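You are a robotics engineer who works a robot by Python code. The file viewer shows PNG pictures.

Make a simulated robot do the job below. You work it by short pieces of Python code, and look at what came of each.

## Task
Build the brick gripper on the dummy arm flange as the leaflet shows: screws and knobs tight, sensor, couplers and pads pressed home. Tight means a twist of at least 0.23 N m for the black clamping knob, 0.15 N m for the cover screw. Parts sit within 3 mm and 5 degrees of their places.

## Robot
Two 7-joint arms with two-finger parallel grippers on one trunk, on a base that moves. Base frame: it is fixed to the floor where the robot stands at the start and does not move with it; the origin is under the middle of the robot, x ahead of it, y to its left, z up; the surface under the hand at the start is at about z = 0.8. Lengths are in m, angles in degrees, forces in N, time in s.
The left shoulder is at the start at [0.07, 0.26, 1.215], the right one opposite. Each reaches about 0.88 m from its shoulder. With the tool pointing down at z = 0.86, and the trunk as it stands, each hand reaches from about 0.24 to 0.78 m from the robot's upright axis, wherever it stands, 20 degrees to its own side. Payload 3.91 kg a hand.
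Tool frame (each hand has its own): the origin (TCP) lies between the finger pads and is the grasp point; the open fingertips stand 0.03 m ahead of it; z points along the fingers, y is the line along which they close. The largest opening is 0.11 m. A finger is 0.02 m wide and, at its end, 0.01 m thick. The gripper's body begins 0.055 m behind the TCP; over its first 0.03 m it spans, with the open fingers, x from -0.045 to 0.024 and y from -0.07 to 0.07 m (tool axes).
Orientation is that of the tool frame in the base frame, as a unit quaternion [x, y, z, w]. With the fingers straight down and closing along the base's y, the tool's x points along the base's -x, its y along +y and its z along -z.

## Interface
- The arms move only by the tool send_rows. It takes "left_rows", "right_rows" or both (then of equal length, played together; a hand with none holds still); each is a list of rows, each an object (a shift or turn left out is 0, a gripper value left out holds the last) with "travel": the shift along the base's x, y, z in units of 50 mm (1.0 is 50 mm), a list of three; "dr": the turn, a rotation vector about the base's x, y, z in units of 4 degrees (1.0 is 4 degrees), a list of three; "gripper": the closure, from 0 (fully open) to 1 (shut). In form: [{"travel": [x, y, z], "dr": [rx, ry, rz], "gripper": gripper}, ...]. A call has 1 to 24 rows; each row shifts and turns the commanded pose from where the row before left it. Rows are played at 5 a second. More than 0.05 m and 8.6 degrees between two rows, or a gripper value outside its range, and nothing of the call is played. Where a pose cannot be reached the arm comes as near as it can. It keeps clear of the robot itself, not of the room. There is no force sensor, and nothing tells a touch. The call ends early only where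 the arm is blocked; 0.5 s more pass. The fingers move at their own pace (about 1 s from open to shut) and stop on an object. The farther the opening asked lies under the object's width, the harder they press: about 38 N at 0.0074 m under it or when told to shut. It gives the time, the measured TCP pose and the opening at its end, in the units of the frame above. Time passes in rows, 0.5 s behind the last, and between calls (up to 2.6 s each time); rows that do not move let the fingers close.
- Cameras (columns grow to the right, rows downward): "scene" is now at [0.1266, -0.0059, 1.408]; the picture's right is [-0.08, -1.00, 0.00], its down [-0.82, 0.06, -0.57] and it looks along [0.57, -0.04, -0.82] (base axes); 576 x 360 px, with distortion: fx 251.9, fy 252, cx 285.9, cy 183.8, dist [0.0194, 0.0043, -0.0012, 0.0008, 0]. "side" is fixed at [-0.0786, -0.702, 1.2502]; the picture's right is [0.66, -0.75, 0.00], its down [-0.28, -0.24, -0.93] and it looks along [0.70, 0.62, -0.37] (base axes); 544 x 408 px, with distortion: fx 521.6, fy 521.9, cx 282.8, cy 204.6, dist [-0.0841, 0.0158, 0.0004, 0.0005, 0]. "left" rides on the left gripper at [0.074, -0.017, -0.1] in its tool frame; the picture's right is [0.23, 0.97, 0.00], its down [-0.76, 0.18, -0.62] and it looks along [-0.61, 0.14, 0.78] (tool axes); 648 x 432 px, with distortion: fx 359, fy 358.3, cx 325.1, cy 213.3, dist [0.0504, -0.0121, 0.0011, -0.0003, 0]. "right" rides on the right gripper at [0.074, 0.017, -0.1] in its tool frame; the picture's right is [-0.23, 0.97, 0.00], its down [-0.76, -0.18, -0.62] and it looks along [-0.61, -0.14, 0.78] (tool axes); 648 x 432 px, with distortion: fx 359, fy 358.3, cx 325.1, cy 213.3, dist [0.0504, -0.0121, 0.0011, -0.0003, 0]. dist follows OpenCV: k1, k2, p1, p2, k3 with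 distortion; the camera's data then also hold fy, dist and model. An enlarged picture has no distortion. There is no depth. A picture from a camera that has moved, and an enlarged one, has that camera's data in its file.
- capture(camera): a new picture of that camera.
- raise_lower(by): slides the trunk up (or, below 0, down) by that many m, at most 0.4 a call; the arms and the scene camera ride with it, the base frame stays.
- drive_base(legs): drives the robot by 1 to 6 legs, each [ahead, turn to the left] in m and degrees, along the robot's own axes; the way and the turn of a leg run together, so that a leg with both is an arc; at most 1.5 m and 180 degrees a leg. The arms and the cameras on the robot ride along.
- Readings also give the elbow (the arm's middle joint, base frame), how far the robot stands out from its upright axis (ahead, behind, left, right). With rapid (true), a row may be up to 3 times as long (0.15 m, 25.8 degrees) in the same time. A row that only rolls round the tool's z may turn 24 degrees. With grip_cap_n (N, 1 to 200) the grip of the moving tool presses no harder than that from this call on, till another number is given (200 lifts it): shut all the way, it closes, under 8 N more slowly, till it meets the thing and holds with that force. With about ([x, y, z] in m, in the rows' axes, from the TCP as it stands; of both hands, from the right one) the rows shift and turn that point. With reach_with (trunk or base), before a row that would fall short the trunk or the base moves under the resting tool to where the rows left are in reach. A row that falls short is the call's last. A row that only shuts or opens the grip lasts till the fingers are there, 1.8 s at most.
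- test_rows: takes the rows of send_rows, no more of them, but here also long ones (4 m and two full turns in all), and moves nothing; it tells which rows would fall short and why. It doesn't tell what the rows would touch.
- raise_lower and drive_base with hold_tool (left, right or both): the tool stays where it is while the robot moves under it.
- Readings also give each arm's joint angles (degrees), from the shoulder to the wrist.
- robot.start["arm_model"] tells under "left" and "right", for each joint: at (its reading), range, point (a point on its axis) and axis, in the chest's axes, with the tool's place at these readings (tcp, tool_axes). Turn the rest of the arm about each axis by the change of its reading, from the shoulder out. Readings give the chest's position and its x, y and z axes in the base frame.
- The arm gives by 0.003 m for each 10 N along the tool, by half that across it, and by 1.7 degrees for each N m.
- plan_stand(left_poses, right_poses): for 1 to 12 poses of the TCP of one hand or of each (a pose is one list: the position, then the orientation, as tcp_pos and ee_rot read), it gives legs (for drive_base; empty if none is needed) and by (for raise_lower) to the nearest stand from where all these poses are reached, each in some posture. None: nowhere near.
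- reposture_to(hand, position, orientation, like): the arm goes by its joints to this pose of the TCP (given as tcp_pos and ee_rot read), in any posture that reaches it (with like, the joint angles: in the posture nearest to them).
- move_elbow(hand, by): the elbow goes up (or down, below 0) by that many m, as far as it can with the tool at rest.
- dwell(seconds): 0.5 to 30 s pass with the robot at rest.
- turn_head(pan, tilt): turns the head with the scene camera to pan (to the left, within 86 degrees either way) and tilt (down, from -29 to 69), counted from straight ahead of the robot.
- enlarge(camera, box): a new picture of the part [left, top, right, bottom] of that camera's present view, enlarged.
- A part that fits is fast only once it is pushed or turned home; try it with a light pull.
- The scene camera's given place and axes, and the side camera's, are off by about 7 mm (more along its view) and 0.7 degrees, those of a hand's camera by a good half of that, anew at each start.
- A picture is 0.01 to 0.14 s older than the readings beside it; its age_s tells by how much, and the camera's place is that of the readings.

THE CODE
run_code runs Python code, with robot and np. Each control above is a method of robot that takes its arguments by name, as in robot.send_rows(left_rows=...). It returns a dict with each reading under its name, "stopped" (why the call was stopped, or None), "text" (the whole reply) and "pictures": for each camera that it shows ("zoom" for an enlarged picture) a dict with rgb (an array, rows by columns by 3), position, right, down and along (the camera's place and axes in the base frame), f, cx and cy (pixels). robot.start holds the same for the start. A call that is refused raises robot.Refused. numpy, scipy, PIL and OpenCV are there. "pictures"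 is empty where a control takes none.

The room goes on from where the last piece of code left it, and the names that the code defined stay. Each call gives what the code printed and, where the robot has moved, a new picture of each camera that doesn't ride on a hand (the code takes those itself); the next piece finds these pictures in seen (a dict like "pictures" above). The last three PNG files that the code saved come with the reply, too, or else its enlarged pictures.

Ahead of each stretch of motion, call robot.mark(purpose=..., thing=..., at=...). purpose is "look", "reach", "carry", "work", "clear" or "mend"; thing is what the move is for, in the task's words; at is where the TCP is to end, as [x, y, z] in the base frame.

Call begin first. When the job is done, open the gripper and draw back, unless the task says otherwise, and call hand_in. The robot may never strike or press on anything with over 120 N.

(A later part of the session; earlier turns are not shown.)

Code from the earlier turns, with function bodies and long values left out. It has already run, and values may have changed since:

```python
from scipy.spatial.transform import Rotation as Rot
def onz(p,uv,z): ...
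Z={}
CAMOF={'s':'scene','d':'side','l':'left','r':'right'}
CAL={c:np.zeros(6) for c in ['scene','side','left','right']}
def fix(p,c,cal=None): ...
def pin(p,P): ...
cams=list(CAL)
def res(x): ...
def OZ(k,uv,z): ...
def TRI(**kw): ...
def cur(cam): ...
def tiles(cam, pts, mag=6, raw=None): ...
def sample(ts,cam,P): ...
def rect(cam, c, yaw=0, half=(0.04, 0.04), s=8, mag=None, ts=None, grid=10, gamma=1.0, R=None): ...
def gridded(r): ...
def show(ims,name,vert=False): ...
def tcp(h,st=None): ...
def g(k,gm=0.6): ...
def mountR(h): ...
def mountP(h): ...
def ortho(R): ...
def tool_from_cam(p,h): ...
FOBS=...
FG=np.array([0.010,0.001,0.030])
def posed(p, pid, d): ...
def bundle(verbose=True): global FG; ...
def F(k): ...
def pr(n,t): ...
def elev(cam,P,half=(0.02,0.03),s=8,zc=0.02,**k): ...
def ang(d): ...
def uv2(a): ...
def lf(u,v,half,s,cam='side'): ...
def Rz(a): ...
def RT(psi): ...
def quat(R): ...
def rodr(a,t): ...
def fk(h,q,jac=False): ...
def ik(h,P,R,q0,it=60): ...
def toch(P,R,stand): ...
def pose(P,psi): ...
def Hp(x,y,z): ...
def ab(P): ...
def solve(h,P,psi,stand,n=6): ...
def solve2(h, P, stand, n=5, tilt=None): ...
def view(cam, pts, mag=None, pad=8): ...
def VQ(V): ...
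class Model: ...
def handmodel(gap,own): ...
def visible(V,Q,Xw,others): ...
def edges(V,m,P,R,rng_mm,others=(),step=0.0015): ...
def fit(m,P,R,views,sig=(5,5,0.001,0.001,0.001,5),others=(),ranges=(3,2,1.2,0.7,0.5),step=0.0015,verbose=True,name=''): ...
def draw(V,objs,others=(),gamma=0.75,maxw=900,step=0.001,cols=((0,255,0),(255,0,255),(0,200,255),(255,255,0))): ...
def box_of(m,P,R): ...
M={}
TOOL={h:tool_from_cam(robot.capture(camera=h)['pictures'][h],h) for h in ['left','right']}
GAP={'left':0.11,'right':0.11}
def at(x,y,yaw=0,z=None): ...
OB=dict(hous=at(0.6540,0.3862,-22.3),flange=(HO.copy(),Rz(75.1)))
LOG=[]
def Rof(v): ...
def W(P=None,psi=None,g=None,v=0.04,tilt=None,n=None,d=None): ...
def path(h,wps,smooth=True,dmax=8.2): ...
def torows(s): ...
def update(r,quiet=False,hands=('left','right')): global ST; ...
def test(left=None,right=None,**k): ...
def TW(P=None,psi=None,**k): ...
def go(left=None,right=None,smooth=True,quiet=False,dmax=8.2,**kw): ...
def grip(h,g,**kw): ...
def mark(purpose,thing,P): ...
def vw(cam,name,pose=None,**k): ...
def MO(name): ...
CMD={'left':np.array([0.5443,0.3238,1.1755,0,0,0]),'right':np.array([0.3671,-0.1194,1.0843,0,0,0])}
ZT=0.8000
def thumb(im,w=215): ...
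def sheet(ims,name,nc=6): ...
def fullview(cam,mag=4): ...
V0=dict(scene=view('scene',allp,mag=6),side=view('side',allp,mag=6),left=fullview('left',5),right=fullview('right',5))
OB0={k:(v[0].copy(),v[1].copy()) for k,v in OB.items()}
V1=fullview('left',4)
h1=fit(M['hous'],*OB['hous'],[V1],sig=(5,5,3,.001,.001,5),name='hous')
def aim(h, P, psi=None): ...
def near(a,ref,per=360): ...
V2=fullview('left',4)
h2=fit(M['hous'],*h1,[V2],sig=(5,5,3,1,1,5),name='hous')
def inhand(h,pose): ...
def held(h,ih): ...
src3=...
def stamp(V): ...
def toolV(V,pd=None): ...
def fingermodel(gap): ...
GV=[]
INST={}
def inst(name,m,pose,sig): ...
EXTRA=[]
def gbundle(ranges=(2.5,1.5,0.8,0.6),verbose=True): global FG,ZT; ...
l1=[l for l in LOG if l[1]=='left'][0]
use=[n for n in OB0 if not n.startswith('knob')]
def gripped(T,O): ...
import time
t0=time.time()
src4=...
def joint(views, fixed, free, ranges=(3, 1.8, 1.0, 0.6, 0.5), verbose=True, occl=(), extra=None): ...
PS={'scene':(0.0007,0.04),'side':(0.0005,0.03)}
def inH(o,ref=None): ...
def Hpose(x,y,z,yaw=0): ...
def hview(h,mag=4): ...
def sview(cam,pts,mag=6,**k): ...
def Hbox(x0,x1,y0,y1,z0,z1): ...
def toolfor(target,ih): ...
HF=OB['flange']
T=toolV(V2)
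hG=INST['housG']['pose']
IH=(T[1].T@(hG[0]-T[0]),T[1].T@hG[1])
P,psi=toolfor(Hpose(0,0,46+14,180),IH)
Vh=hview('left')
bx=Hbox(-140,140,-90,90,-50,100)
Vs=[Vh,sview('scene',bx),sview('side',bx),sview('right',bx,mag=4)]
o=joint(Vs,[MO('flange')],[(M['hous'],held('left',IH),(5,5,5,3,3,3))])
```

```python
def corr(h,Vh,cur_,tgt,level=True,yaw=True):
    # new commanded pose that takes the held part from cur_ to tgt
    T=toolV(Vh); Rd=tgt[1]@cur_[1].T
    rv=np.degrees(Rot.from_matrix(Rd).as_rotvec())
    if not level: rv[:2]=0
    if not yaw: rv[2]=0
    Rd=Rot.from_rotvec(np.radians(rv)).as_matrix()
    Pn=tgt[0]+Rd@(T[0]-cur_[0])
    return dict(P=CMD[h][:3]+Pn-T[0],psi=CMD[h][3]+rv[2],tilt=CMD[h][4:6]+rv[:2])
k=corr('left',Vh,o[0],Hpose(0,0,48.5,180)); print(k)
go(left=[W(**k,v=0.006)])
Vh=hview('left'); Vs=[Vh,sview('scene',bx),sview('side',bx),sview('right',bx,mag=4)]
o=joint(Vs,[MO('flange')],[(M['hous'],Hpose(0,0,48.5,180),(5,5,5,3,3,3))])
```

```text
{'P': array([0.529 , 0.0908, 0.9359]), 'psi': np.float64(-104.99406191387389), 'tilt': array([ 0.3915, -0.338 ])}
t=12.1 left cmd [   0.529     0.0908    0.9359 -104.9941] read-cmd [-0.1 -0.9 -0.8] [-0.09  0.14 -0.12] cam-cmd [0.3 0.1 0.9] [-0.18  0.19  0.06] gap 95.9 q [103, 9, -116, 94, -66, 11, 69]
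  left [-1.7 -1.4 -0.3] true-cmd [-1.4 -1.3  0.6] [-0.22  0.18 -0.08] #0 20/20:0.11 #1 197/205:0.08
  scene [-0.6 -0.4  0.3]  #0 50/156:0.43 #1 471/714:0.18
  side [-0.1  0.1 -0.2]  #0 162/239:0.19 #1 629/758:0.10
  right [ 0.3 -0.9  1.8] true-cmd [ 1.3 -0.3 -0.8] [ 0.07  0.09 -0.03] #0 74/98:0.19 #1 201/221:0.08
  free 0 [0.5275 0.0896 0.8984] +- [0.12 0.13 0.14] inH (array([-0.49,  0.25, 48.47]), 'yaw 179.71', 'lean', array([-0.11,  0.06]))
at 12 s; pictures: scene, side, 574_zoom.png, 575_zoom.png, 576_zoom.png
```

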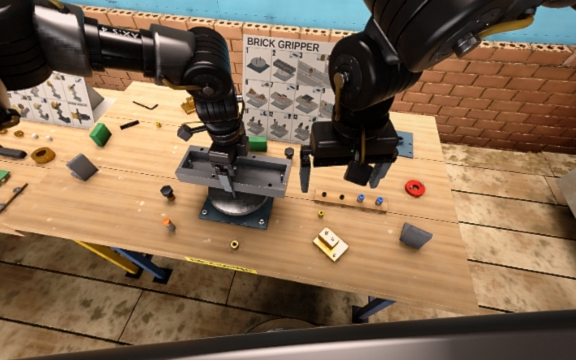

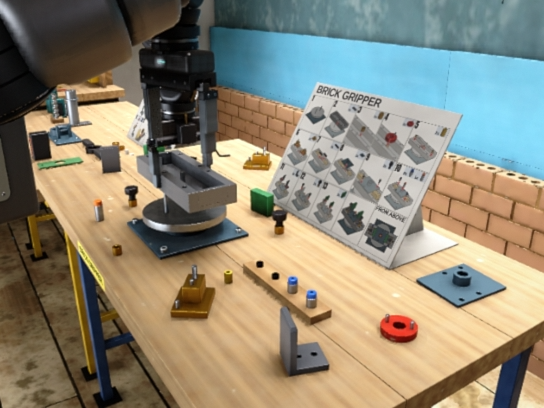

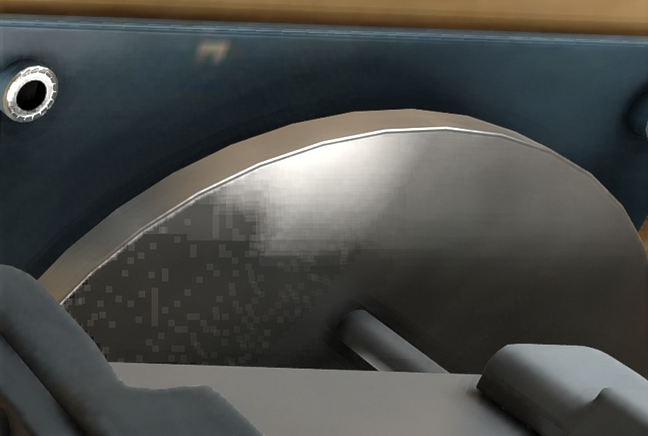

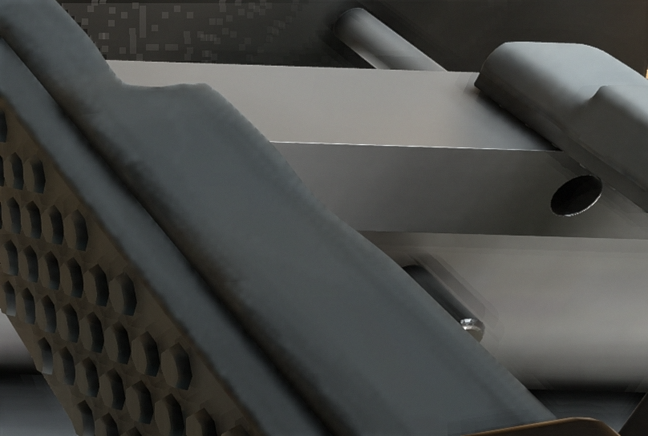

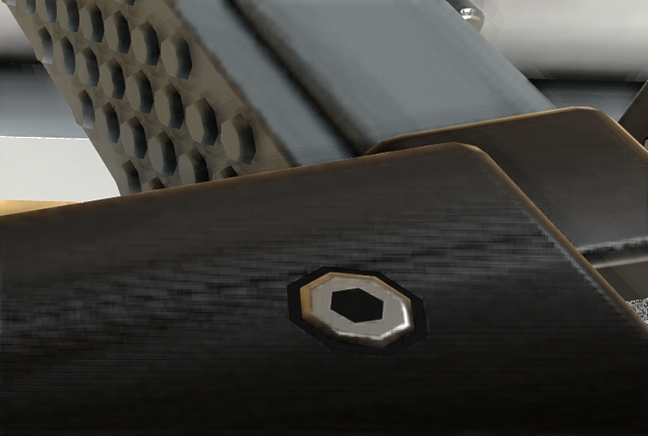

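```python
def zerr(h):
    l=[l for l in LOG if l[1]==h][-1]; return (l[3][2]+l[4][2])/2
k=corr('left',Vh,o[0],Hpose(0,0,46.5,180),level=False); k['psi']=(k['psi']+CMD['left'][3])/2
go(left=[W(**k,n=1),W(d=[0,0,-9],v=0.003)])
print(zerr('left'))
if zerr('left')<2.5:
    go(left=[W(d=[0,0,-32],v=0.008),W(d=[0,0,-6],v=0.003)])
Vh=hview('left'); Vs=[Vh,sview('scene',bx),sview('side',bx),sview('right',bx,mag=4)]
o=joint(Vs,[MO('flange')],[(M['hous'],held('left',IH),(5,5,5,3,3,3))])
show([draw(V,[(M['hous'],o[0]),MO('flange')],maxw=650,step=0.003) for V in [Vs[0],Vs[2]]],'a.png')
```

```text
t=13.7 left cmd [   0.5294    0.0912    0.9249 -104.8492] read-cmd [-1.2 -1.2  0.2] [-0.09  0.14 -0.26] cam-cmd [-1.4 -0.5  1.8] [-0.21  0.25 -0.25] gap 95.9 q [102, 9, -116, 93, -65, 10, 69]
0.9799512741614502
t=15.5 left cmd [   0.5294    0.0912    0.8869 -104.8492] read-cmd [-0.6 -1.4  1.5] [-0.16  0.23 -0.26] cam-cmd [-0.2 -0.7  1.8] [-0.23  0.21 -0.09] gap 95.9 q [98, 8, -118, 91, -63, 8, 68]
  left [-0.8 -0.4 -0.4] true-cmd [-1.  -1.2  1.4] [-0.22  0.17 -0.21] #0 70/89:0.13 #1 190/200:0.09
  scene [-0.7 -0.   0.3]  #0 46/126:0.34 #1 465/686:0.19
  side [-0.1  0.1 -0.1]  #0 118/176:0.19 #1 607/708:0.14
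  right [ 0.5 -0.2  1.1] true-cmd [ 1.5  0.5 -1.1] [0.02 0.   0.02] #0 75/94:0.17 #1 245/305:0.14
  free 0 [0.5282 0.0899 0.8501] +- [0.08 0.11 0.09] inH (array([ 0.01, -0.35,  0.14]), 'yaw 179.69', 'lean', array([-0.11,  0.05]))
at 16 s; pictures: scene, side, a.png
```

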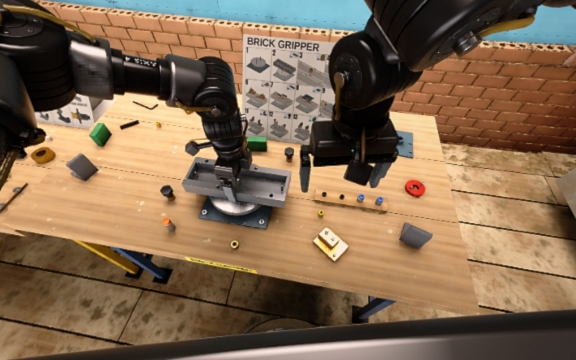

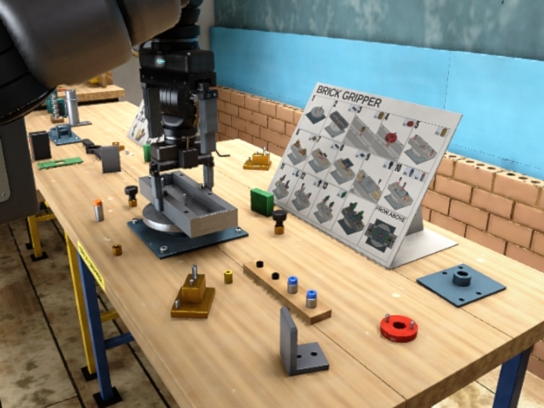

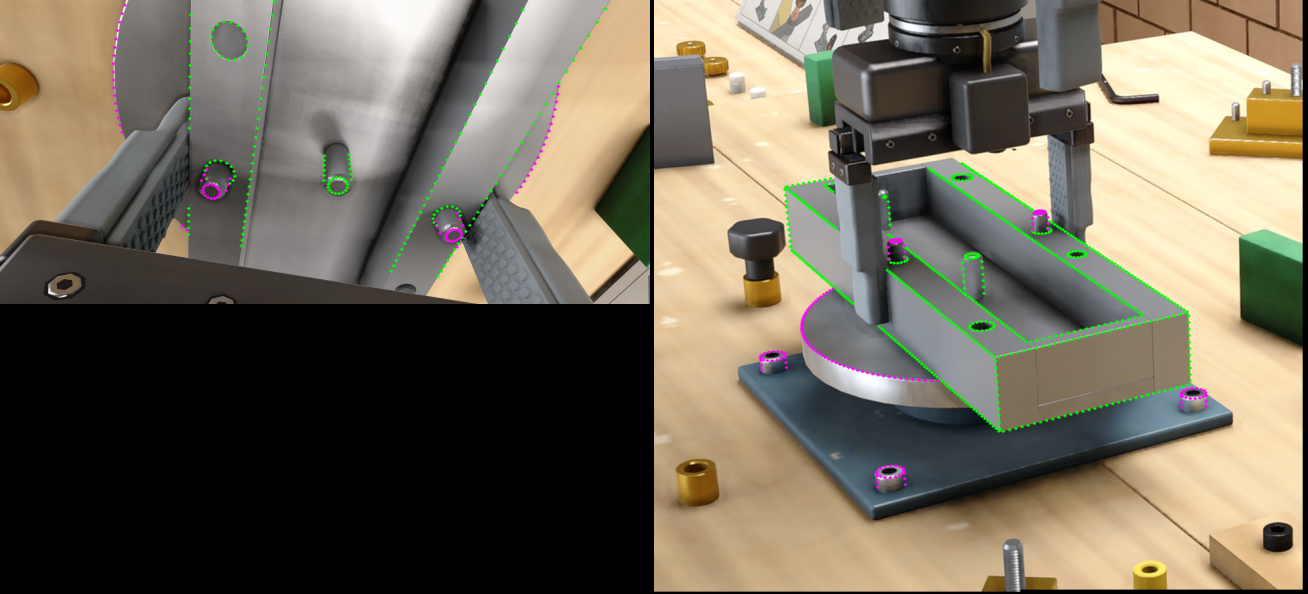

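```python
OB['hous']=o[0]
bp=OB['bush'][0]; print(bp)
test(left=[TW(d=[0,0,60]),TW([bp[0],bp[1],0.94]),TW([bp[0],bp[1],0.835])])
mark('clear','housing',CMD['left'][:3]+[0,0,0.06])
go(left=[W(g=0.11,n=1),W(d=[0,0,58],v=0.025)],quiet=True)
mark('reach','bush',[bp[0],bp[1],0.835])
go(left=[W([bp[0]+0.005,bp[1],0.94],g=0.04,tilt=[0,0]),W([bp[0],bp[1],0.862],v=0.03)])
bx=Hbox(-140,140,-90,170,-50,50)
Vh=hview('left'); Vs=[Vh,sview('scene',bx),sview('side',bx)]
o=joint(Vs,[MO('flange')],[(M['bush'],OB['bush'],(3,3,.3,.01,.01,.01)),(M['hous'],OB['hous'],(3,3,.3,.1,.1,2))])
show([draw(V,[(M['bush'],o[0]),(M['hous'],o[1]),MO('flange')],maxw=650,step=0.003) for V in [Vs[0],Vs[2]]],'a.png')
```

```text
[0.3727 0.1029 0.8001]
every row is in reach
t=20.0 left cmd [   0.3727    0.1029    0.862  -104.8492] read-cmd [-0.9 -1.4 -0.9] [ 0.16 -0.02 -0.27] cam-cmd [ 0.4 -0.6  0.2] [ 0.13 -0.03 -0.11] gap 39.8 q [94, 10, -117, 124, -66, -11, 95]
  left [-1.1 -0.8 -0.5] true-cmd [-0.7 -1.3 -0.2] [ 0.22 -0.03 -0.21] #0 39/44:0.14 #1 117/151:0.18 #2 25/25:0.01
  scene [-0.3 -0.2  0.2]  #0 42/89:0.32 #1 54/81:0.14 #2 326/450:0.14
  side [-0.1 -0.1 -0.1]  #0 106/166:0.20 #1 101/154:0.17 #2 635/808:0.09
  free 0 [0.3724 0.103  0.7999] +- [0.11 0.16 0.14] inH (array([-27.18, 153.56, -50.1 ]), 'yaw -75.20', 'lean', array([-0.,  0.]))
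  free 1 [0.5282 0.0897 0.8499] +- [0.21 0.22 0.16] inH (array([-0.21, -0.4 , -0.02]), 'yaw 179.73', 'lean', array([-0.03,  0.06]))
at 20 s; pictures: scene, side, a.png
```

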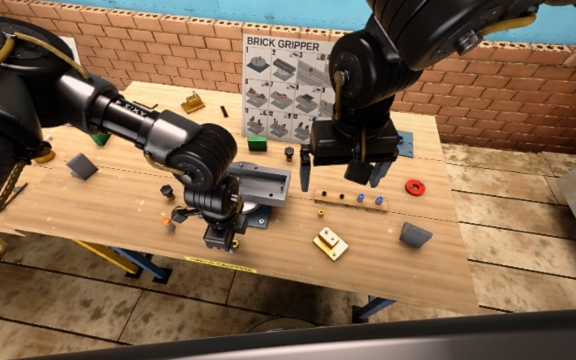

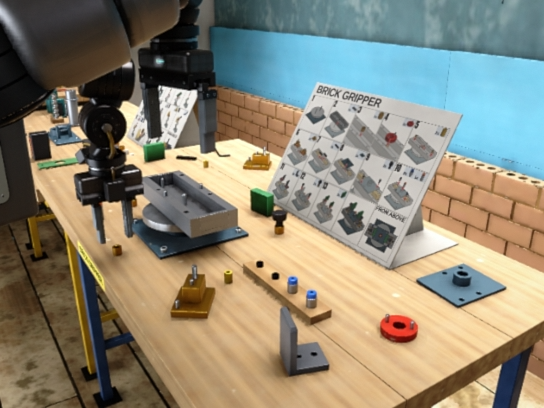

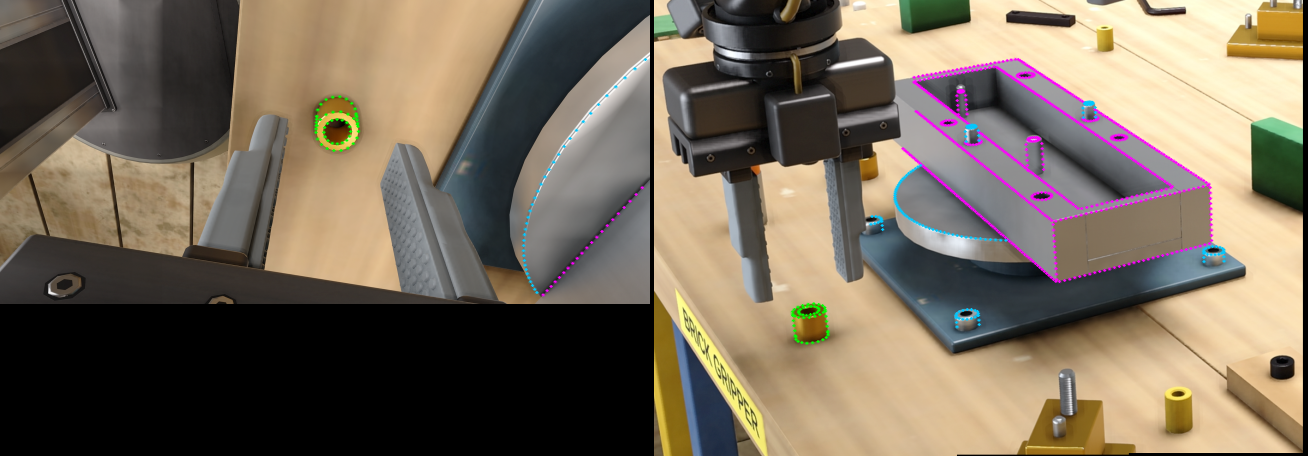

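```python
OB['hous']=o[1]; OB['bush']=o[0]
q=VQ(Vh); print('column foot',onz(q,np.array([[108,110],[195,160]])*Vh['rgb'].shape[1]/650,0.28))
HH=(o[1][0].copy(),o[1][1]@Rz(180))
def HHpose(x,y,z,yaw=0): return (HH[0]+HH[1]@np.array([x,y,z])/1e3,HH[1]@Rz(yaw))
def aimV(h,Vh,P,psi=None):
    T=toolV(Vh); Pc=CMD[h][:3]+np.array(P)-T[0]
    if psi is None: return Pc,CMD[h][3]
    cy=ang(-T[1][:,0]); return Pc,psi+((CMD[h][3]-cy+180)%360-180)
P,_=aimV('left',Vh,o[0][0]+[0,0,0.035])
go(left=[W(P,v=0.015)]); grip('left',0.0)
tg=HHpose(0,0,37)[0]+[0,0,0.035]+[0.0007,0.0012,0]
mark('carry','bush',tg-[0,0,0.029])
go(left=[W(d=[0,0,15],v=0.015),W(d=[10,0,95]),W(tg+[0,0,0.025]),W(tg,v=0.015)])
bx=Hbox(-140,140,-60,60,0,70)
Vh=hview('left'); Vs=[Vh,sview('scene',bx),sview('side',bx)]
T=toolV(Vh)
o=joint(Vs,[MO('hous')],[(M['bush'],(T[0]+T[1]@[0,0,0.035],Rz(0)),(3,3,1,2,2,.01))],occl=[MO('flange')])
print(inH(o[0],HH))
def crop(V,pts,pad=30):
    uv=pin(VQ(V),pts); H_,W_=V['rgb'].shape[:2]; l,t=np.maximum(uv.min(0)-pad,0).astype(int); r_,b=np.minimum(uv.max(0)+pad,[W_,H_]).astype(int)
    if r_-l<10 or b-t<10: return V
    U=dict(V); U.pop('g',None); U['rgb']=V['rgb'][t:b,l:r_]; U['valid']=V['valid'][t:b,l:r_]; U['cx']=V['cx']-l; U['cy']=V['cy']-t; return U
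def look(Vs,objs,pts,name='a.png',maxw=None,step=0.002,others=()):
    Vs=[V for V in Vs if V is not None]; maxw=maxw or 1300//len(Vs)
    show([draw(crop(V,pts),objs,others,maxw=maxw,step=step) for V in Vs],name)
look(Vs,[(M['bush'],o[0]),MO('hous')],Hbox(-30,30,-40,40,10,70))
```

```text
column foot [[-0.0546 -0.1034  0.28  ]
 [ 0.084  -0.2168  0.28  ]]
t=21.1 left cmd [   0.3731    0.1043    0.8351 -104.8492] read-cmd [-1.1 -0.1 -0.4] [ 0.16 -0.02 -0.27] cam-cmd [ 0.5 -0.2  1.5] [ 0.2  0.1 -0.1] gap 39.8 q [91, 10, -120, 121, -64, -14, 93]
t=21.9 left cmd [   0.3731    0.1043    0.8351 -104.8492] read-cmd [-0.9 -0.1 -0.4] [ 0.18  0.14 -0.27] cam-cmd [ 0.5 -0.3  1.4] [ 0.2   0.11 -0.1 ] gap 16.1 q [91, 10, -120, 121, -64, -14, 93]
t=24.7 left cmd [   0.5288    0.0909    0.9219 -104.8492] read-cmd [-1.2 -1.1 -0.2] [ 0.18  0.14 -0.27] cam-cmd [-1.1 -1.   0.9] [ 0.24  0.13 -0.03] gap 16.1 q [102, 9, -117, 93, -65, 11, 69]
  left [-0.  -0.6 -0.2] true-cmd [-1.2 -1.5  0.7] [ 0.22  0.12 -0.2 ] #0 185/187:0.06 #1 59/80:0.08
  scene [-0.3  0.1  0.1]  #0 446/781:0.22 #1 27/45:0.20
  side [-0.2 -0.1 -0.1]  #0 674/781:0.11 #1 47/82:0.21
  free 0 [0.5273 0.0887 0.8872] +- [0.1  0.12 0.12] inH (array([-1.39,  0.23, 37.29]), 'yaw -75.20', 'lean', array([ 0.92, -0.06]))
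(array([-1.16,  0.58, 37.31]), 'yaw -74.93', 'lean', array([ 0.96, -0.12]))
at 25 s; pictures: scene, side, a.png
```

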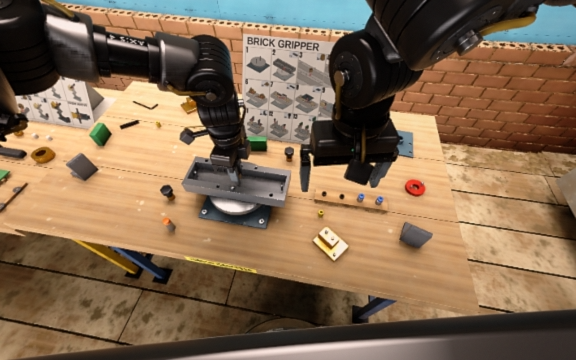

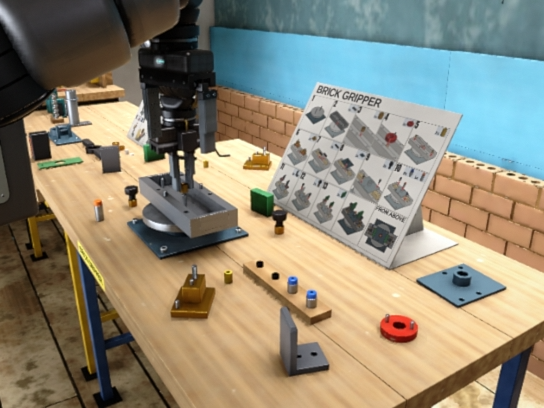

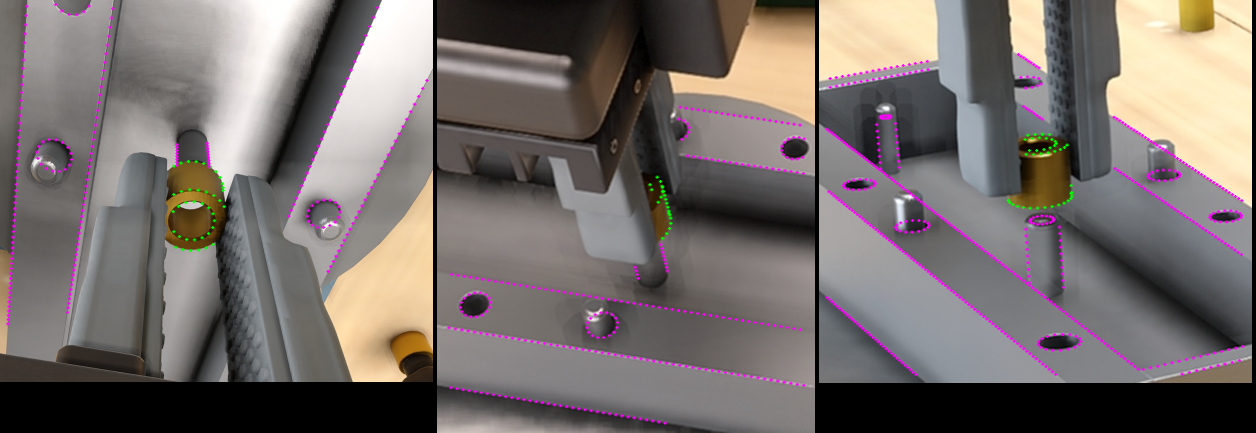

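```python
mh=M['hous']; mh.cyl=mh.cyl[:2]; mh.sil=mh.sil[:1]; mh.circ=mh.circ[:7]; mh.C(120,0,2.85,8,30,'ts',1.3).C(-120,0,2.85,8,30,'ts',1.3)
k=corr('left',Vh,o[0],HHpose(0,0,32),level=False,yaw=False)
go(left=[W(**k,v=0.003),W(d=[0,0,-9],v=0.003)])
if zerr('left')<2.5:
    go(left=[W(d=[0,0,-12],v=0.006),W(d=[0,0,-3],v=0.003)])
Vh=hview('left'); Vs=[Vh,sview('scene',bx),sview('side',bx)]
T=toolV(Vh)
o=joint(Vs,[MO('hous')],[(M['bush'],(T[0]+T[1]@[0,0,0.035],Rz(0)),(3,3,1,1,1,.01))],occl=[MO('flange')])
print(inH(o[0],HH)); look(Vs,[(M['bush'],o[0]),MO('hous')],Hbox(-30,30,-40,40,10,70))
```

```text
t=26.4 left cmd [   0.5297    0.0919    0.9076 -104.8492] read-cmd [-0.1 -0.5  1.3] [ 0.16 -0.02 -0.27] cam-cmd [ 0.1 -1.5  2.8] [ 0.2   0.11 -0.07] gap 16.1 q [101, 8, -118, 92, -64, 10, 68]
t=27.6 left cmd [   0.5297    0.0919    0.8926 -104.8492] read-cmd [-0.4 -0.8  1.7] [ 0.18  0.14 -0.27] cam-cmd [ 0.2 -1.4  1.6] [ 0.29  0.13 -0.09] gap 16.1 q [99, 8, -118, 91, -63, 8, 68]
  left [-0.9 -0.3 -0.5] true-cmd [-0.7 -1.7  1.1] [ 0.22  0.14 -0.16] #0 170/176:0.06 #1 77/83:0.09
  scene [-0.3  0.   0.1]  #0 440/738:0.15 #1 29/42:0.18
  side [-0.2 -0.1 -0.1]  #0 663/758:0.10 #1 39/68:0.27
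  free 0 [0.5287 0.0897 0.8584] +- [0.09 0.12 0.14] inH (array([-0.07, -0.88,  8.5 ]), 'yaw -75.20', 'lean', array([0.7 , 0.37]))
(array([ 0.14, -0.49,  8.52]), 'yaw -74.92', 'lean', array([0.74, 0.32]))
at 28 s; pictures: scene, side, a.png
```

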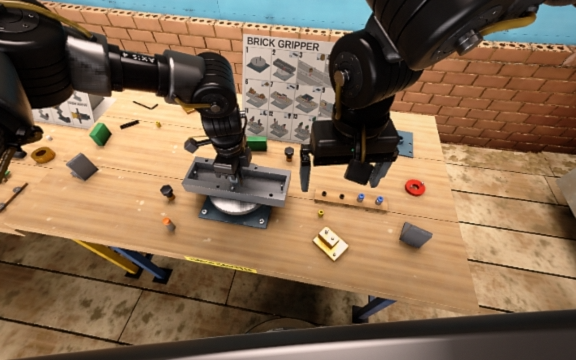

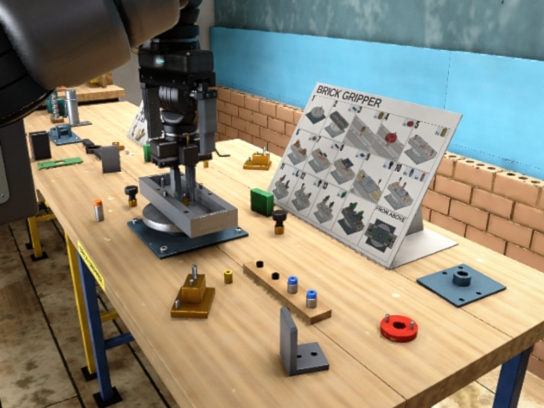

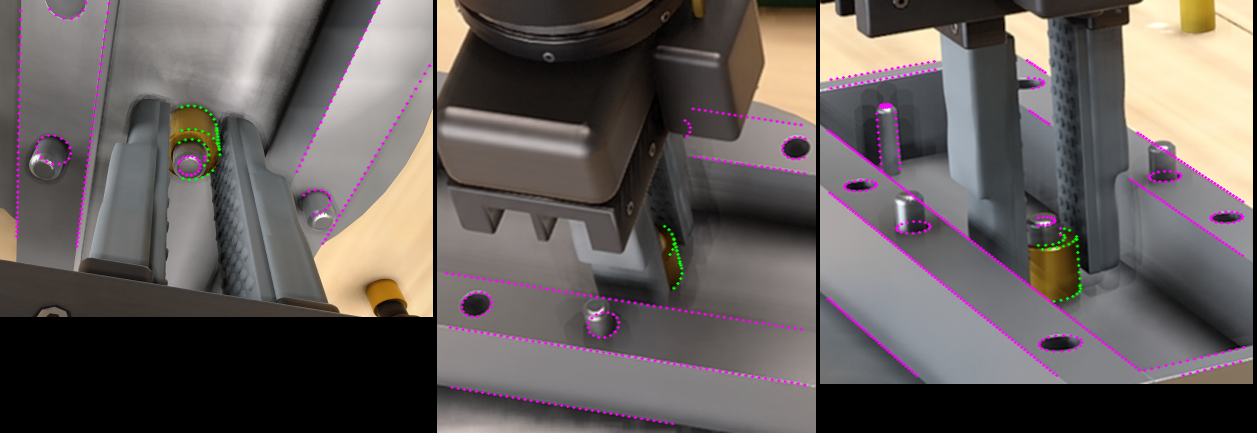

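```python
OB['bush']=o[0]
dp=OB['disc'][0]; dy=ang(OB['disc'][1][:,0]); print(dp,dy)
c=HHpose(0,0,8)[0]
test(left=[TW(d=[0,0,60]),TW([0.55,0.37,1.03],n=3),TW(),TW(),TW(),TW(),TW(),TW(),TW(),TW(),TW(),TW()],
     right=[TW([dp[0],dp[1],0.9],dy-90,n=4),TW([dp[0],dp[1],0.835]),TW([dp[0],dp[1],0.95]),TW(c+[0,0,0.1],-194.9,n=6),TW(c+[0,0,0.035]),TW(c+[0,0,0.1])])
```

```text
[ 0.5095 -0.4168  0.7999] 13.242411738860698
every row is in reach
at 28 s; pictures: scene, side
```

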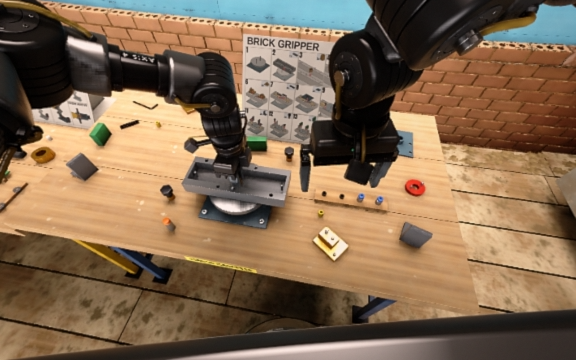

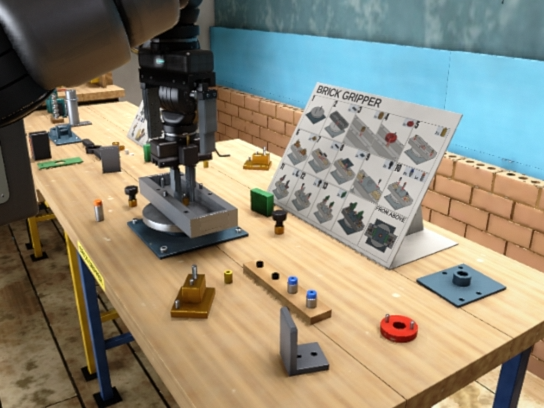

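```python
mark('clear','bush',[0.55,0.37,1.03])
grip('left',0.026,quiet=True)
mark('reach','crank disc',[dp[0],dp[1],0.8335])
go(left=[W(d=[0,0,20],v=0.015),W(d=[0,0,55],v=0.03),W([0.55,0.37,1.03],-90,g=0.034)],right=[W([dp[0],dp[1],0.93],dy-90,g=0.074),W([dp[0],dp[1],0.868],v=0.03)])
Vh=hview('right'); bx2=np.vstack([box_of(M[n.rstrip('12')],*OB[n]) for n in['disc','cover','jaw1','coupler2']])
Vs=[Vh,sview('scene',bx2),sview('side',bx2)]
o=joint(Vs,[MO('cover'),MO('jaw1'),MO('coupler2')],[(M['disc'],OB['disc'],(3,3,.3,.01,.01,3))])
look(Vs,[(M['disc'],o[0])],box_of(M['disc'],*o[0]))
```

```text
t=31.6 left cmd [  0.55   0.37   1.03 -90.  ] read-cmd [ 0.1 -0.5 -0.4] [ 0.08 -0.08  0.08] cam-cmd [ 0.8 -2.3  1.5] [ 0.04 -0.08  0.19] gap 33.2 q [118, 41, -125, 94, -73, 20, 50]
t=31.6 right cmd [  0.5095  -0.4168   0.868  -76.7576] read-cmd [ 1.6 -1.   0.5] [0.23 0.11 0.08] cam-cmd [-2.9 -0.9 -0.1] [ 0.06  0.1  -0.05] gap 74.1 q [100, 49, -126, 95, -61, 4, -148]
  right [3.2 0.4 0.3] true-cmd [ 0.3 -0.5  0.2] [ 0.22  0.14 -0.14] #0 119/120:0.05 #1 52/64:0.18 #3 336/394:0.11
  scene [ 0.3 -0.  -0.1]  #0 119/237:0.26 #1 260/594:0.37 #2 97/131:0.13 #3 236/396:0.20
  side [ 0.1  0.2 -0.1]  #0 277/385:0.07 #1 424/673:0.23 #2 100/130:0.08 #3 218/316:0.15
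  free 0 [ 0.5095 -0.4167  0.7997] +- [0.09 0.06 0.09] inH (array([-494.56, -111.76,  -50.29]), 'yaw -61.88', 'lean', array([-0., -0.]))
at 32 s; pictures: scene, side, a.png
```

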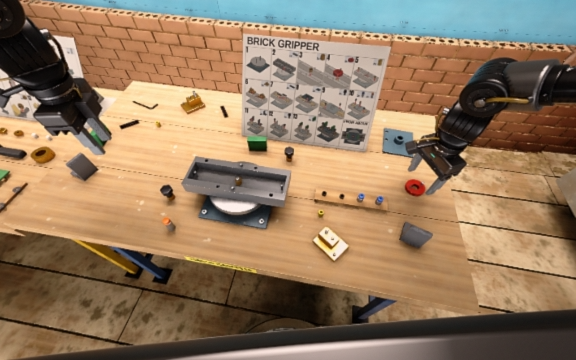

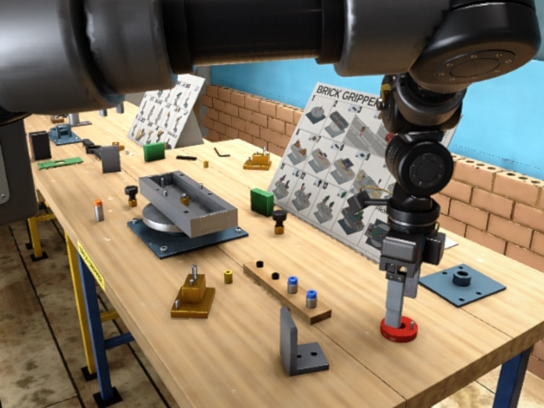

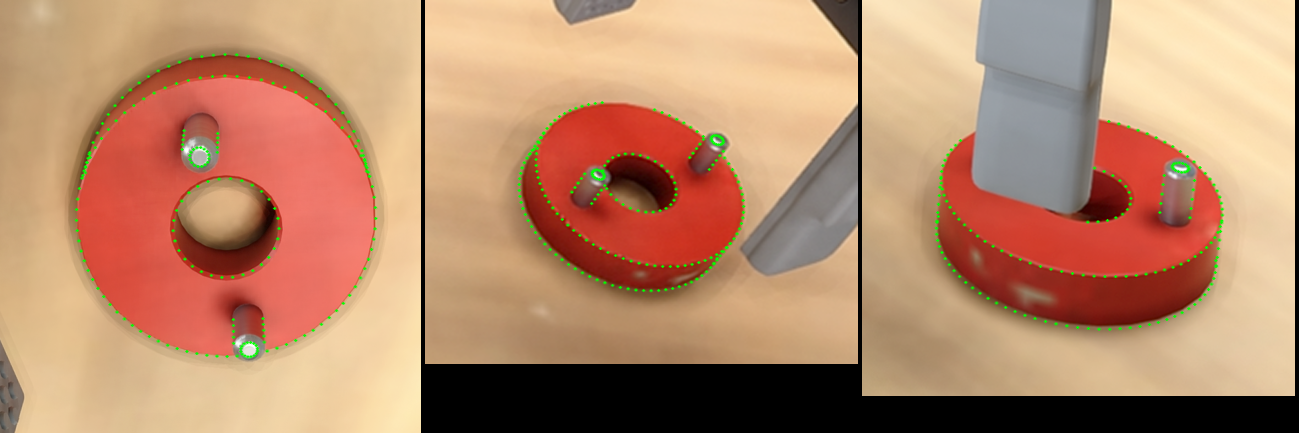

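```python
src4=src4.replace("return np.r_[y[:3]/0.001,y[3:]/np.radians(0.15),(P-V['read'][0])/0.001,","return np.r_[y[:3]/0.0014,y[3:]/np.radians(0.15),(P-V['cmd'][:3])/[0.0012,0.0012,0.002],(P-V['read'][0])/0.001,")
exec(src4)
def stamp(V):
    c=V['cam']
    if c in('left','right'):
        V['read']=tcp(c); V['cmd']=CMD[c].copy(); V['gap']=GAP[c]
        P=tool_from_cam(V,c)[0]; V['pd']=np.r_[0.4*(V['read'][0]-P)+0.35*(V['cmd'][:3]-P),0,0,0]
    return V
show([lf(0.29,0.127,(0.045,0.045),7,'scene'),lf(0.375,0.127,(0.045,0.045),7,'scene')],'b.png')
GVX=[(Vh,['disc','cover','jaw1'])]
OB['disc']=o[0]
P,psi=aimV('right',Vh,o[0][0]+[0,0,0.0335],ang(o[0][1][:,0])-90)
go(right=[W(P,psi,v=0.015)]); grip('right',0.0)
Vh=hview('right'); T=toolV(Vh)
o=joint([Vh],[],[(M['disc'],OB['disc'],(3,3,.2,.01,.01,3))]); T=toolV(Vh); IH=(T[1].T@(o[0][0]-T[0]),T[1].T@o[0][1]); print(IH)
P,psi=toolfor(HHpose(0,0,40,180),IH); psi=near(psi,-195); print(P,psi)
mark('carry','crank disc',P-[0,0,0.032])
go(right=[W(d=[0,0,15],v=0.015),W(d=[0,30,110],psi=-95),W(P+[0,0,0.035],psi,v=0.045),W(P,v=0.015)])
Vh=hview('right'); Vs=[Vh,sview('scene',bx),sview('side',bx)]
T=toolV(Vh)
o=joint(Vs,[MO('hous')],[(M['disc'],(T[0]+T[1]@IH[0],T[1]@IH[1]),(3,3,1,1,1,2)),(M['bush'],OB['bush'],(.5,.5,.2,.01,.01,.01))],occl=[MO('flange')])
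print(inH(o[0],HH),inH(o[1],HH)); look(Vs,[(M['disc'],o[0]),MO('hous'),(M['bush'],o[1])],Hbox(-45,45,-45,45,10,70))
```

```text
t=32.9 right cmd [  0.5092  -0.4162   0.833  -76.5435] read-cmd [ 1.4  1.3 -0.4] [ 0.23  0.11 -0.13] cam-cmd [-0.2 -0.3 -0.7] [ 0.1   0.08 -0.33] gap 74.1 q [96, 48, -127, 92, -57, 3, -149]
t=34.5 right cmd [  0.5092  -0.4162   0.833  -76.5435] read-cmd [ 1.6  1.2 -0.6] [ 0.23  0.11 -0.13] cam-cmd [-0.  -0.3 -0.9] [ 0.11  0.11 -0.32] gap 53.5 q [97, 47, -129, 93, -56, 3, -149]
  right [0.7 0.7 1.1] true-cmd [0.7 0.5 0.2] [ 0.2   0.12 -0.2 ] #0 338/354:0.09
  free 0 [ 0.5099 -0.4159  0.7996] +- [0.66 0.67 0.19] inH (array([-493.67, -111.87,  -50.34]), 'yaw -61.78', 'lean', array([-0., -0.]))
(array([-0.0002, -0.    ,  0.0335]), array([[ 0.0028,  1.    ,  0.0039],
       [ 1.    , -0.0028, -0.0013],
       [-0.0013,  0.0039, -1.    ]]))
[0.5282 0.0896 0.9235] -195.23415923754794
t=39.2 right cmd [   0.5282    0.0896    0.9235 -195.2342] read-cmd [0.8 1.4 0.8] [-0.13 -0.1   0.17] cam-cmd [ 0.4  0.7 -0.3] [-0.07 -0.11  0.09] gap 53.5 q [98, -18, -114, 62, -70, 19, 7]
  right [-0.   0.7  0.8] true-cmd [0.3 1.4 0.5] [-0.12 -0.12  0.18] #0 515/530:0.07 #1 284/373:0.13
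  scene [-0.5 -0.   0.2]  #0 461/774:0.23 #1 154/313:0.29 #2 24/28:0.04
  side [-0.2 -0.1 -0. ]  #0 652/747:0.09 #1 129/235:0.27 #2 54/114:0.31
  free 0 [0.5286 0.0908 0.8915] +- [0.1  0.12 0.12] inH (array([ 0.95, -0.52, 41.52]), 'yaw 179.77', 'lean', array([0.75, 0.22]))
  free 1 [0.5285 0.0897 0.8582] +- [0.15 0.15 0.14] inH (array([-0.09, -0.71,  8.28]), 'yaw -75.20', 'lean', array([0.7 , 0.37]))
(array([ 1.18, -0.15, 41.54]), 'yaw -179.95', 'lean', array([0.78, 0.16])) (array([ 0.12, -0.32,  8.31]), 'yaw -74.92', 'lean', array([0.74, 0.32]))
at 39 s; pictures: scene, side, b.png, a.png
```

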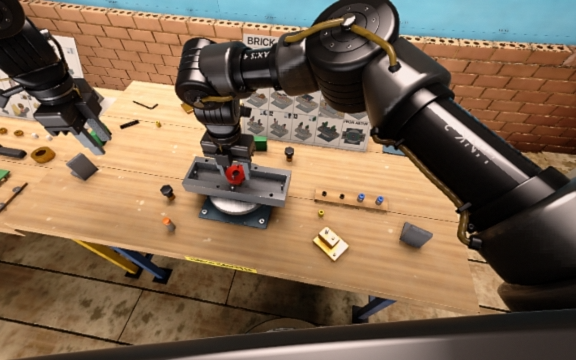

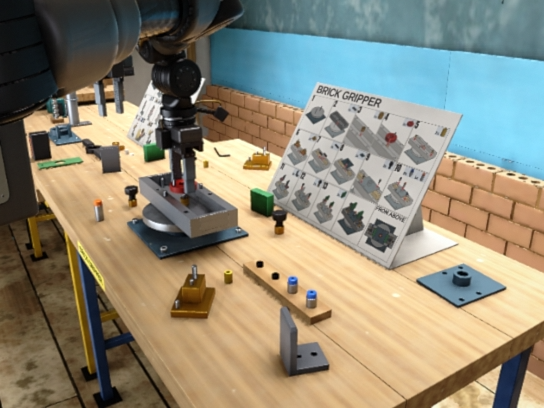

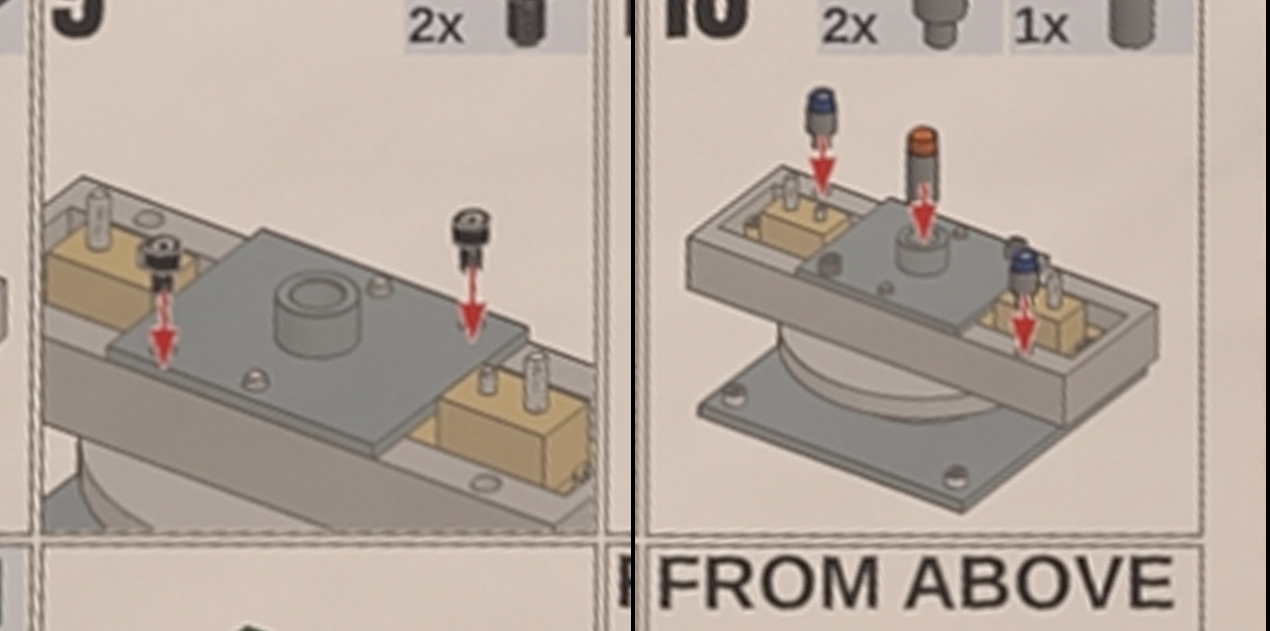

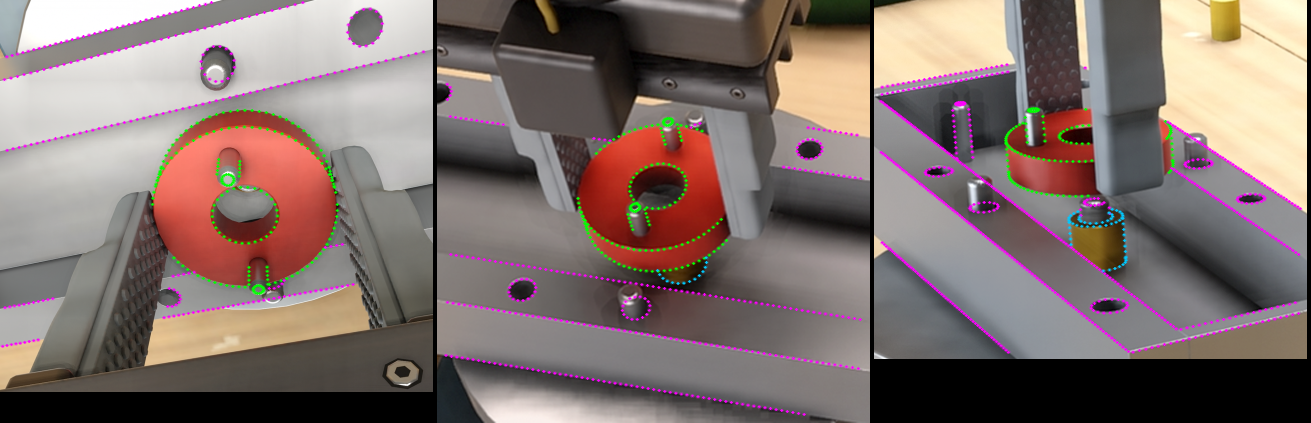

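```python
k=corr('right',Vh,o[0],HHpose(0.1,-0.3,27,180),level=False)
go(right=[W(**k,v=0.005)])
def check(h,name,guess,sig=(2,2,1.5,1,1,2),fixed=None,more=(),box=None,cams_=('scene','side'),occl=None,extra=None,ranges=(2.5,1.5,0.9,0.6,0.5),other=False):
    global Vh,Vs
    b=bx if box is None else box
    Vh=hview(h); Vs=[Vh]+[sview(c,b) for c in cams_]
    if other: Vs.append(sview('left' if h=='right' else 'right',b,mag=5))
    Vs=[V for V in Vs if V is not None]
    if guess is None: T=toolV(Vh); guess=(T[0]+T[1]@IH[0],T[1]@IH[1])
    o=joint(Vs,[MO('hous')] if fixed is None else fixed,[(M[name.rstrip('12')],guess,sig)]+list(more),occl=[MO('flange')] if occl is None else occl,extra=extra,ranges=ranges)
    for p in o: print('  in housing:',inH(p,HH))
    T=toolV(Vh); print('  in hand:',np.round(T[1].T@(o[0][0]-T[0])*1e3,2))
    return o
o=check('right','disc',HHpose(0.1,-0.3,27,180))
look(Vs,[(M['disc'],o[0]),MO('hous'),MO('bush')],Hbox(-45,45,-45,45,10,60))
```

```text
t=40.5 right cmd [   0.528     0.0885    0.9089 -195.2808] read-cmd [ 1.9  1.2 -0.4] [-0.13 -0.1   0.22] cam-cmd [-0.3  0.7  0.3] [-0.19 -0.03  0.26] gap 53.5 q [96, -18, -114, 61, -69, 18, 6]
  right [ 1.3  0.3 -0.3] true-cmd [1.  1.  0.1] [-0.14 -0.14  0.28] #0 519/529:0.06 #1 303/354:0.10
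  scene [-0.3 -0.1  0.2]  #0 483/762:0.16 #1 143/288:0.28
  side [-0.2 -0.1 -0.1]  #0 648/727:0.09 #1 102/201:0.30
  free 0 [0.5291 0.0893 0.8761] +- [0.09 0.11 0.12] inH (array([-0.31, -1.35, 26.17]), 'yaw 179.87', 'lean', array([0.61, 0.57]))
  in housing: (array([-0.09, -0.97, 26.19]), 'yaw -179.86', 'lean', array([0.64, 0.52]))
  in hand: [-0.01  0.05 32.88]
at 40 s; pictures: scene, side, a.png
```

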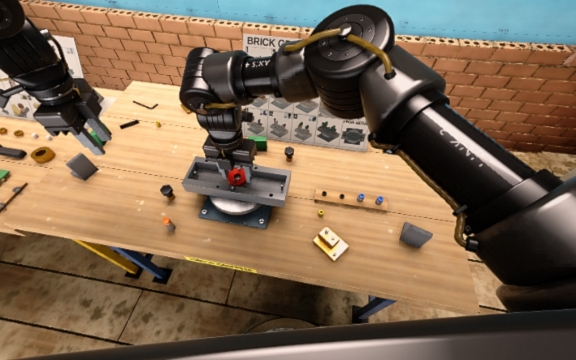

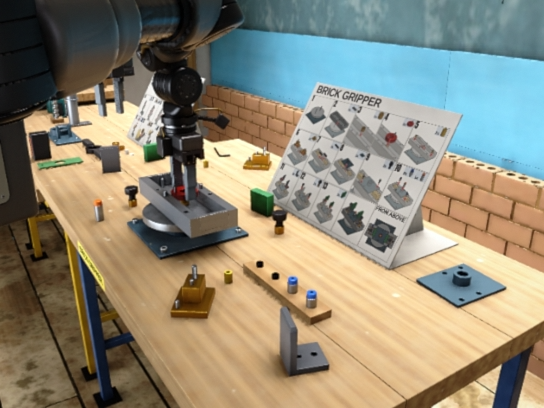

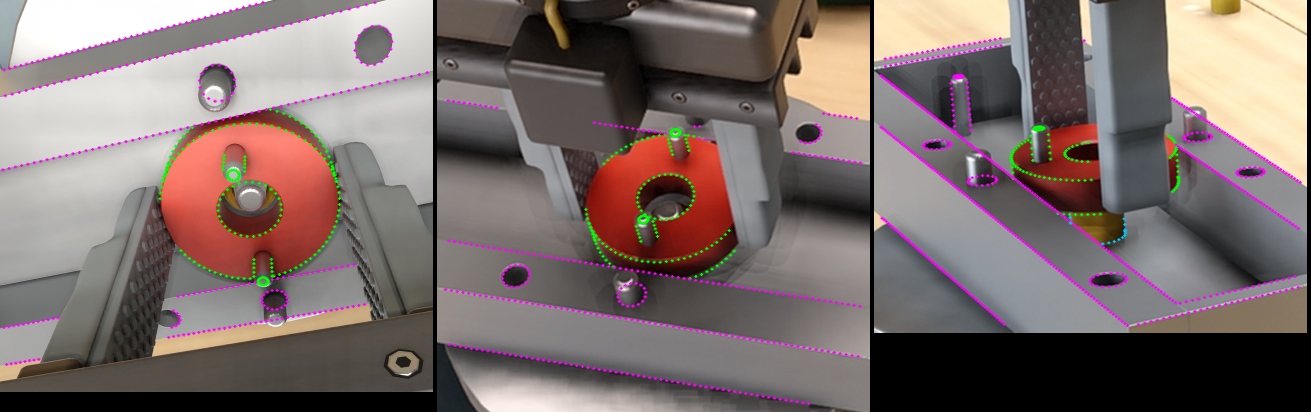

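```python
k=corr('right',Vh,o[0],HHpose(0.1,-0.3,25.2,180),level=False)
go(right=[W(**k,n=1),W(d=[0,0,-7],v=0.003)])
if zerr('right')<2.2:
    go(right=[W(d=[0,0,-10.2],v=0.004)])
o=check('right','disc',None)
look(Vs,[(M['disc'],o[0]),MO('hous'),MO('bush')],Hbox(-45,45,-45,45,10,60))
```

```text
t=41.9 right cmd [   0.5274    0.0889    0.9009 -195.4272] read-cmd [ 0.1  0.5 -1.6] [-0.13 -0.1   0.03] cam-cmd [-1.7  1.6 -1.6] [-0.07 -0.   -0.09] gap 53.5 q [95, -19, -115, 61, -69, 17, 7]
t=43.2 right cmd [   0.5274    0.0889    0.8907 -195.4272] read-cmd [1.  0.9 0.1] [-0.03 -0.23  0.03] cam-cmd [-2.2  0.6  0.5] [-0.17 -0.14 -0.13] gap 53.5 q [94, -19, -115, 60, -68, 16, 7]
  right [ 2.   0.3 -0.5] true-cmd [-0.2  0.9 -0. ] [-0.13 -0.23 -0.05] #0 389/400:0.09 #1 261/296:0.10
  scene [-0.4 -0.1  0.1]  #0 452/732:0.17 #1 102/186:0.25
  side [-0.2 -0.1 -0.1]  #0 624/735:0.10 #1 70/109:0.18
  free 0 [0.5274 0.0896 0.8575] +- [0.08 0.1  0.1 ] inH (array([-0.48,  0.33,  7.59]), 'yaw 179.26', 'lean', array([0.36, 0.13]))
  in housing: (array([-0.28,  0.72,  7.62]), 'yaw 179.53', 'lean', array([0.39, 0.07]))
  in hand: [ 0.01  0.06 33.18]
at 43 s; pictures: scene, side, a.png
```

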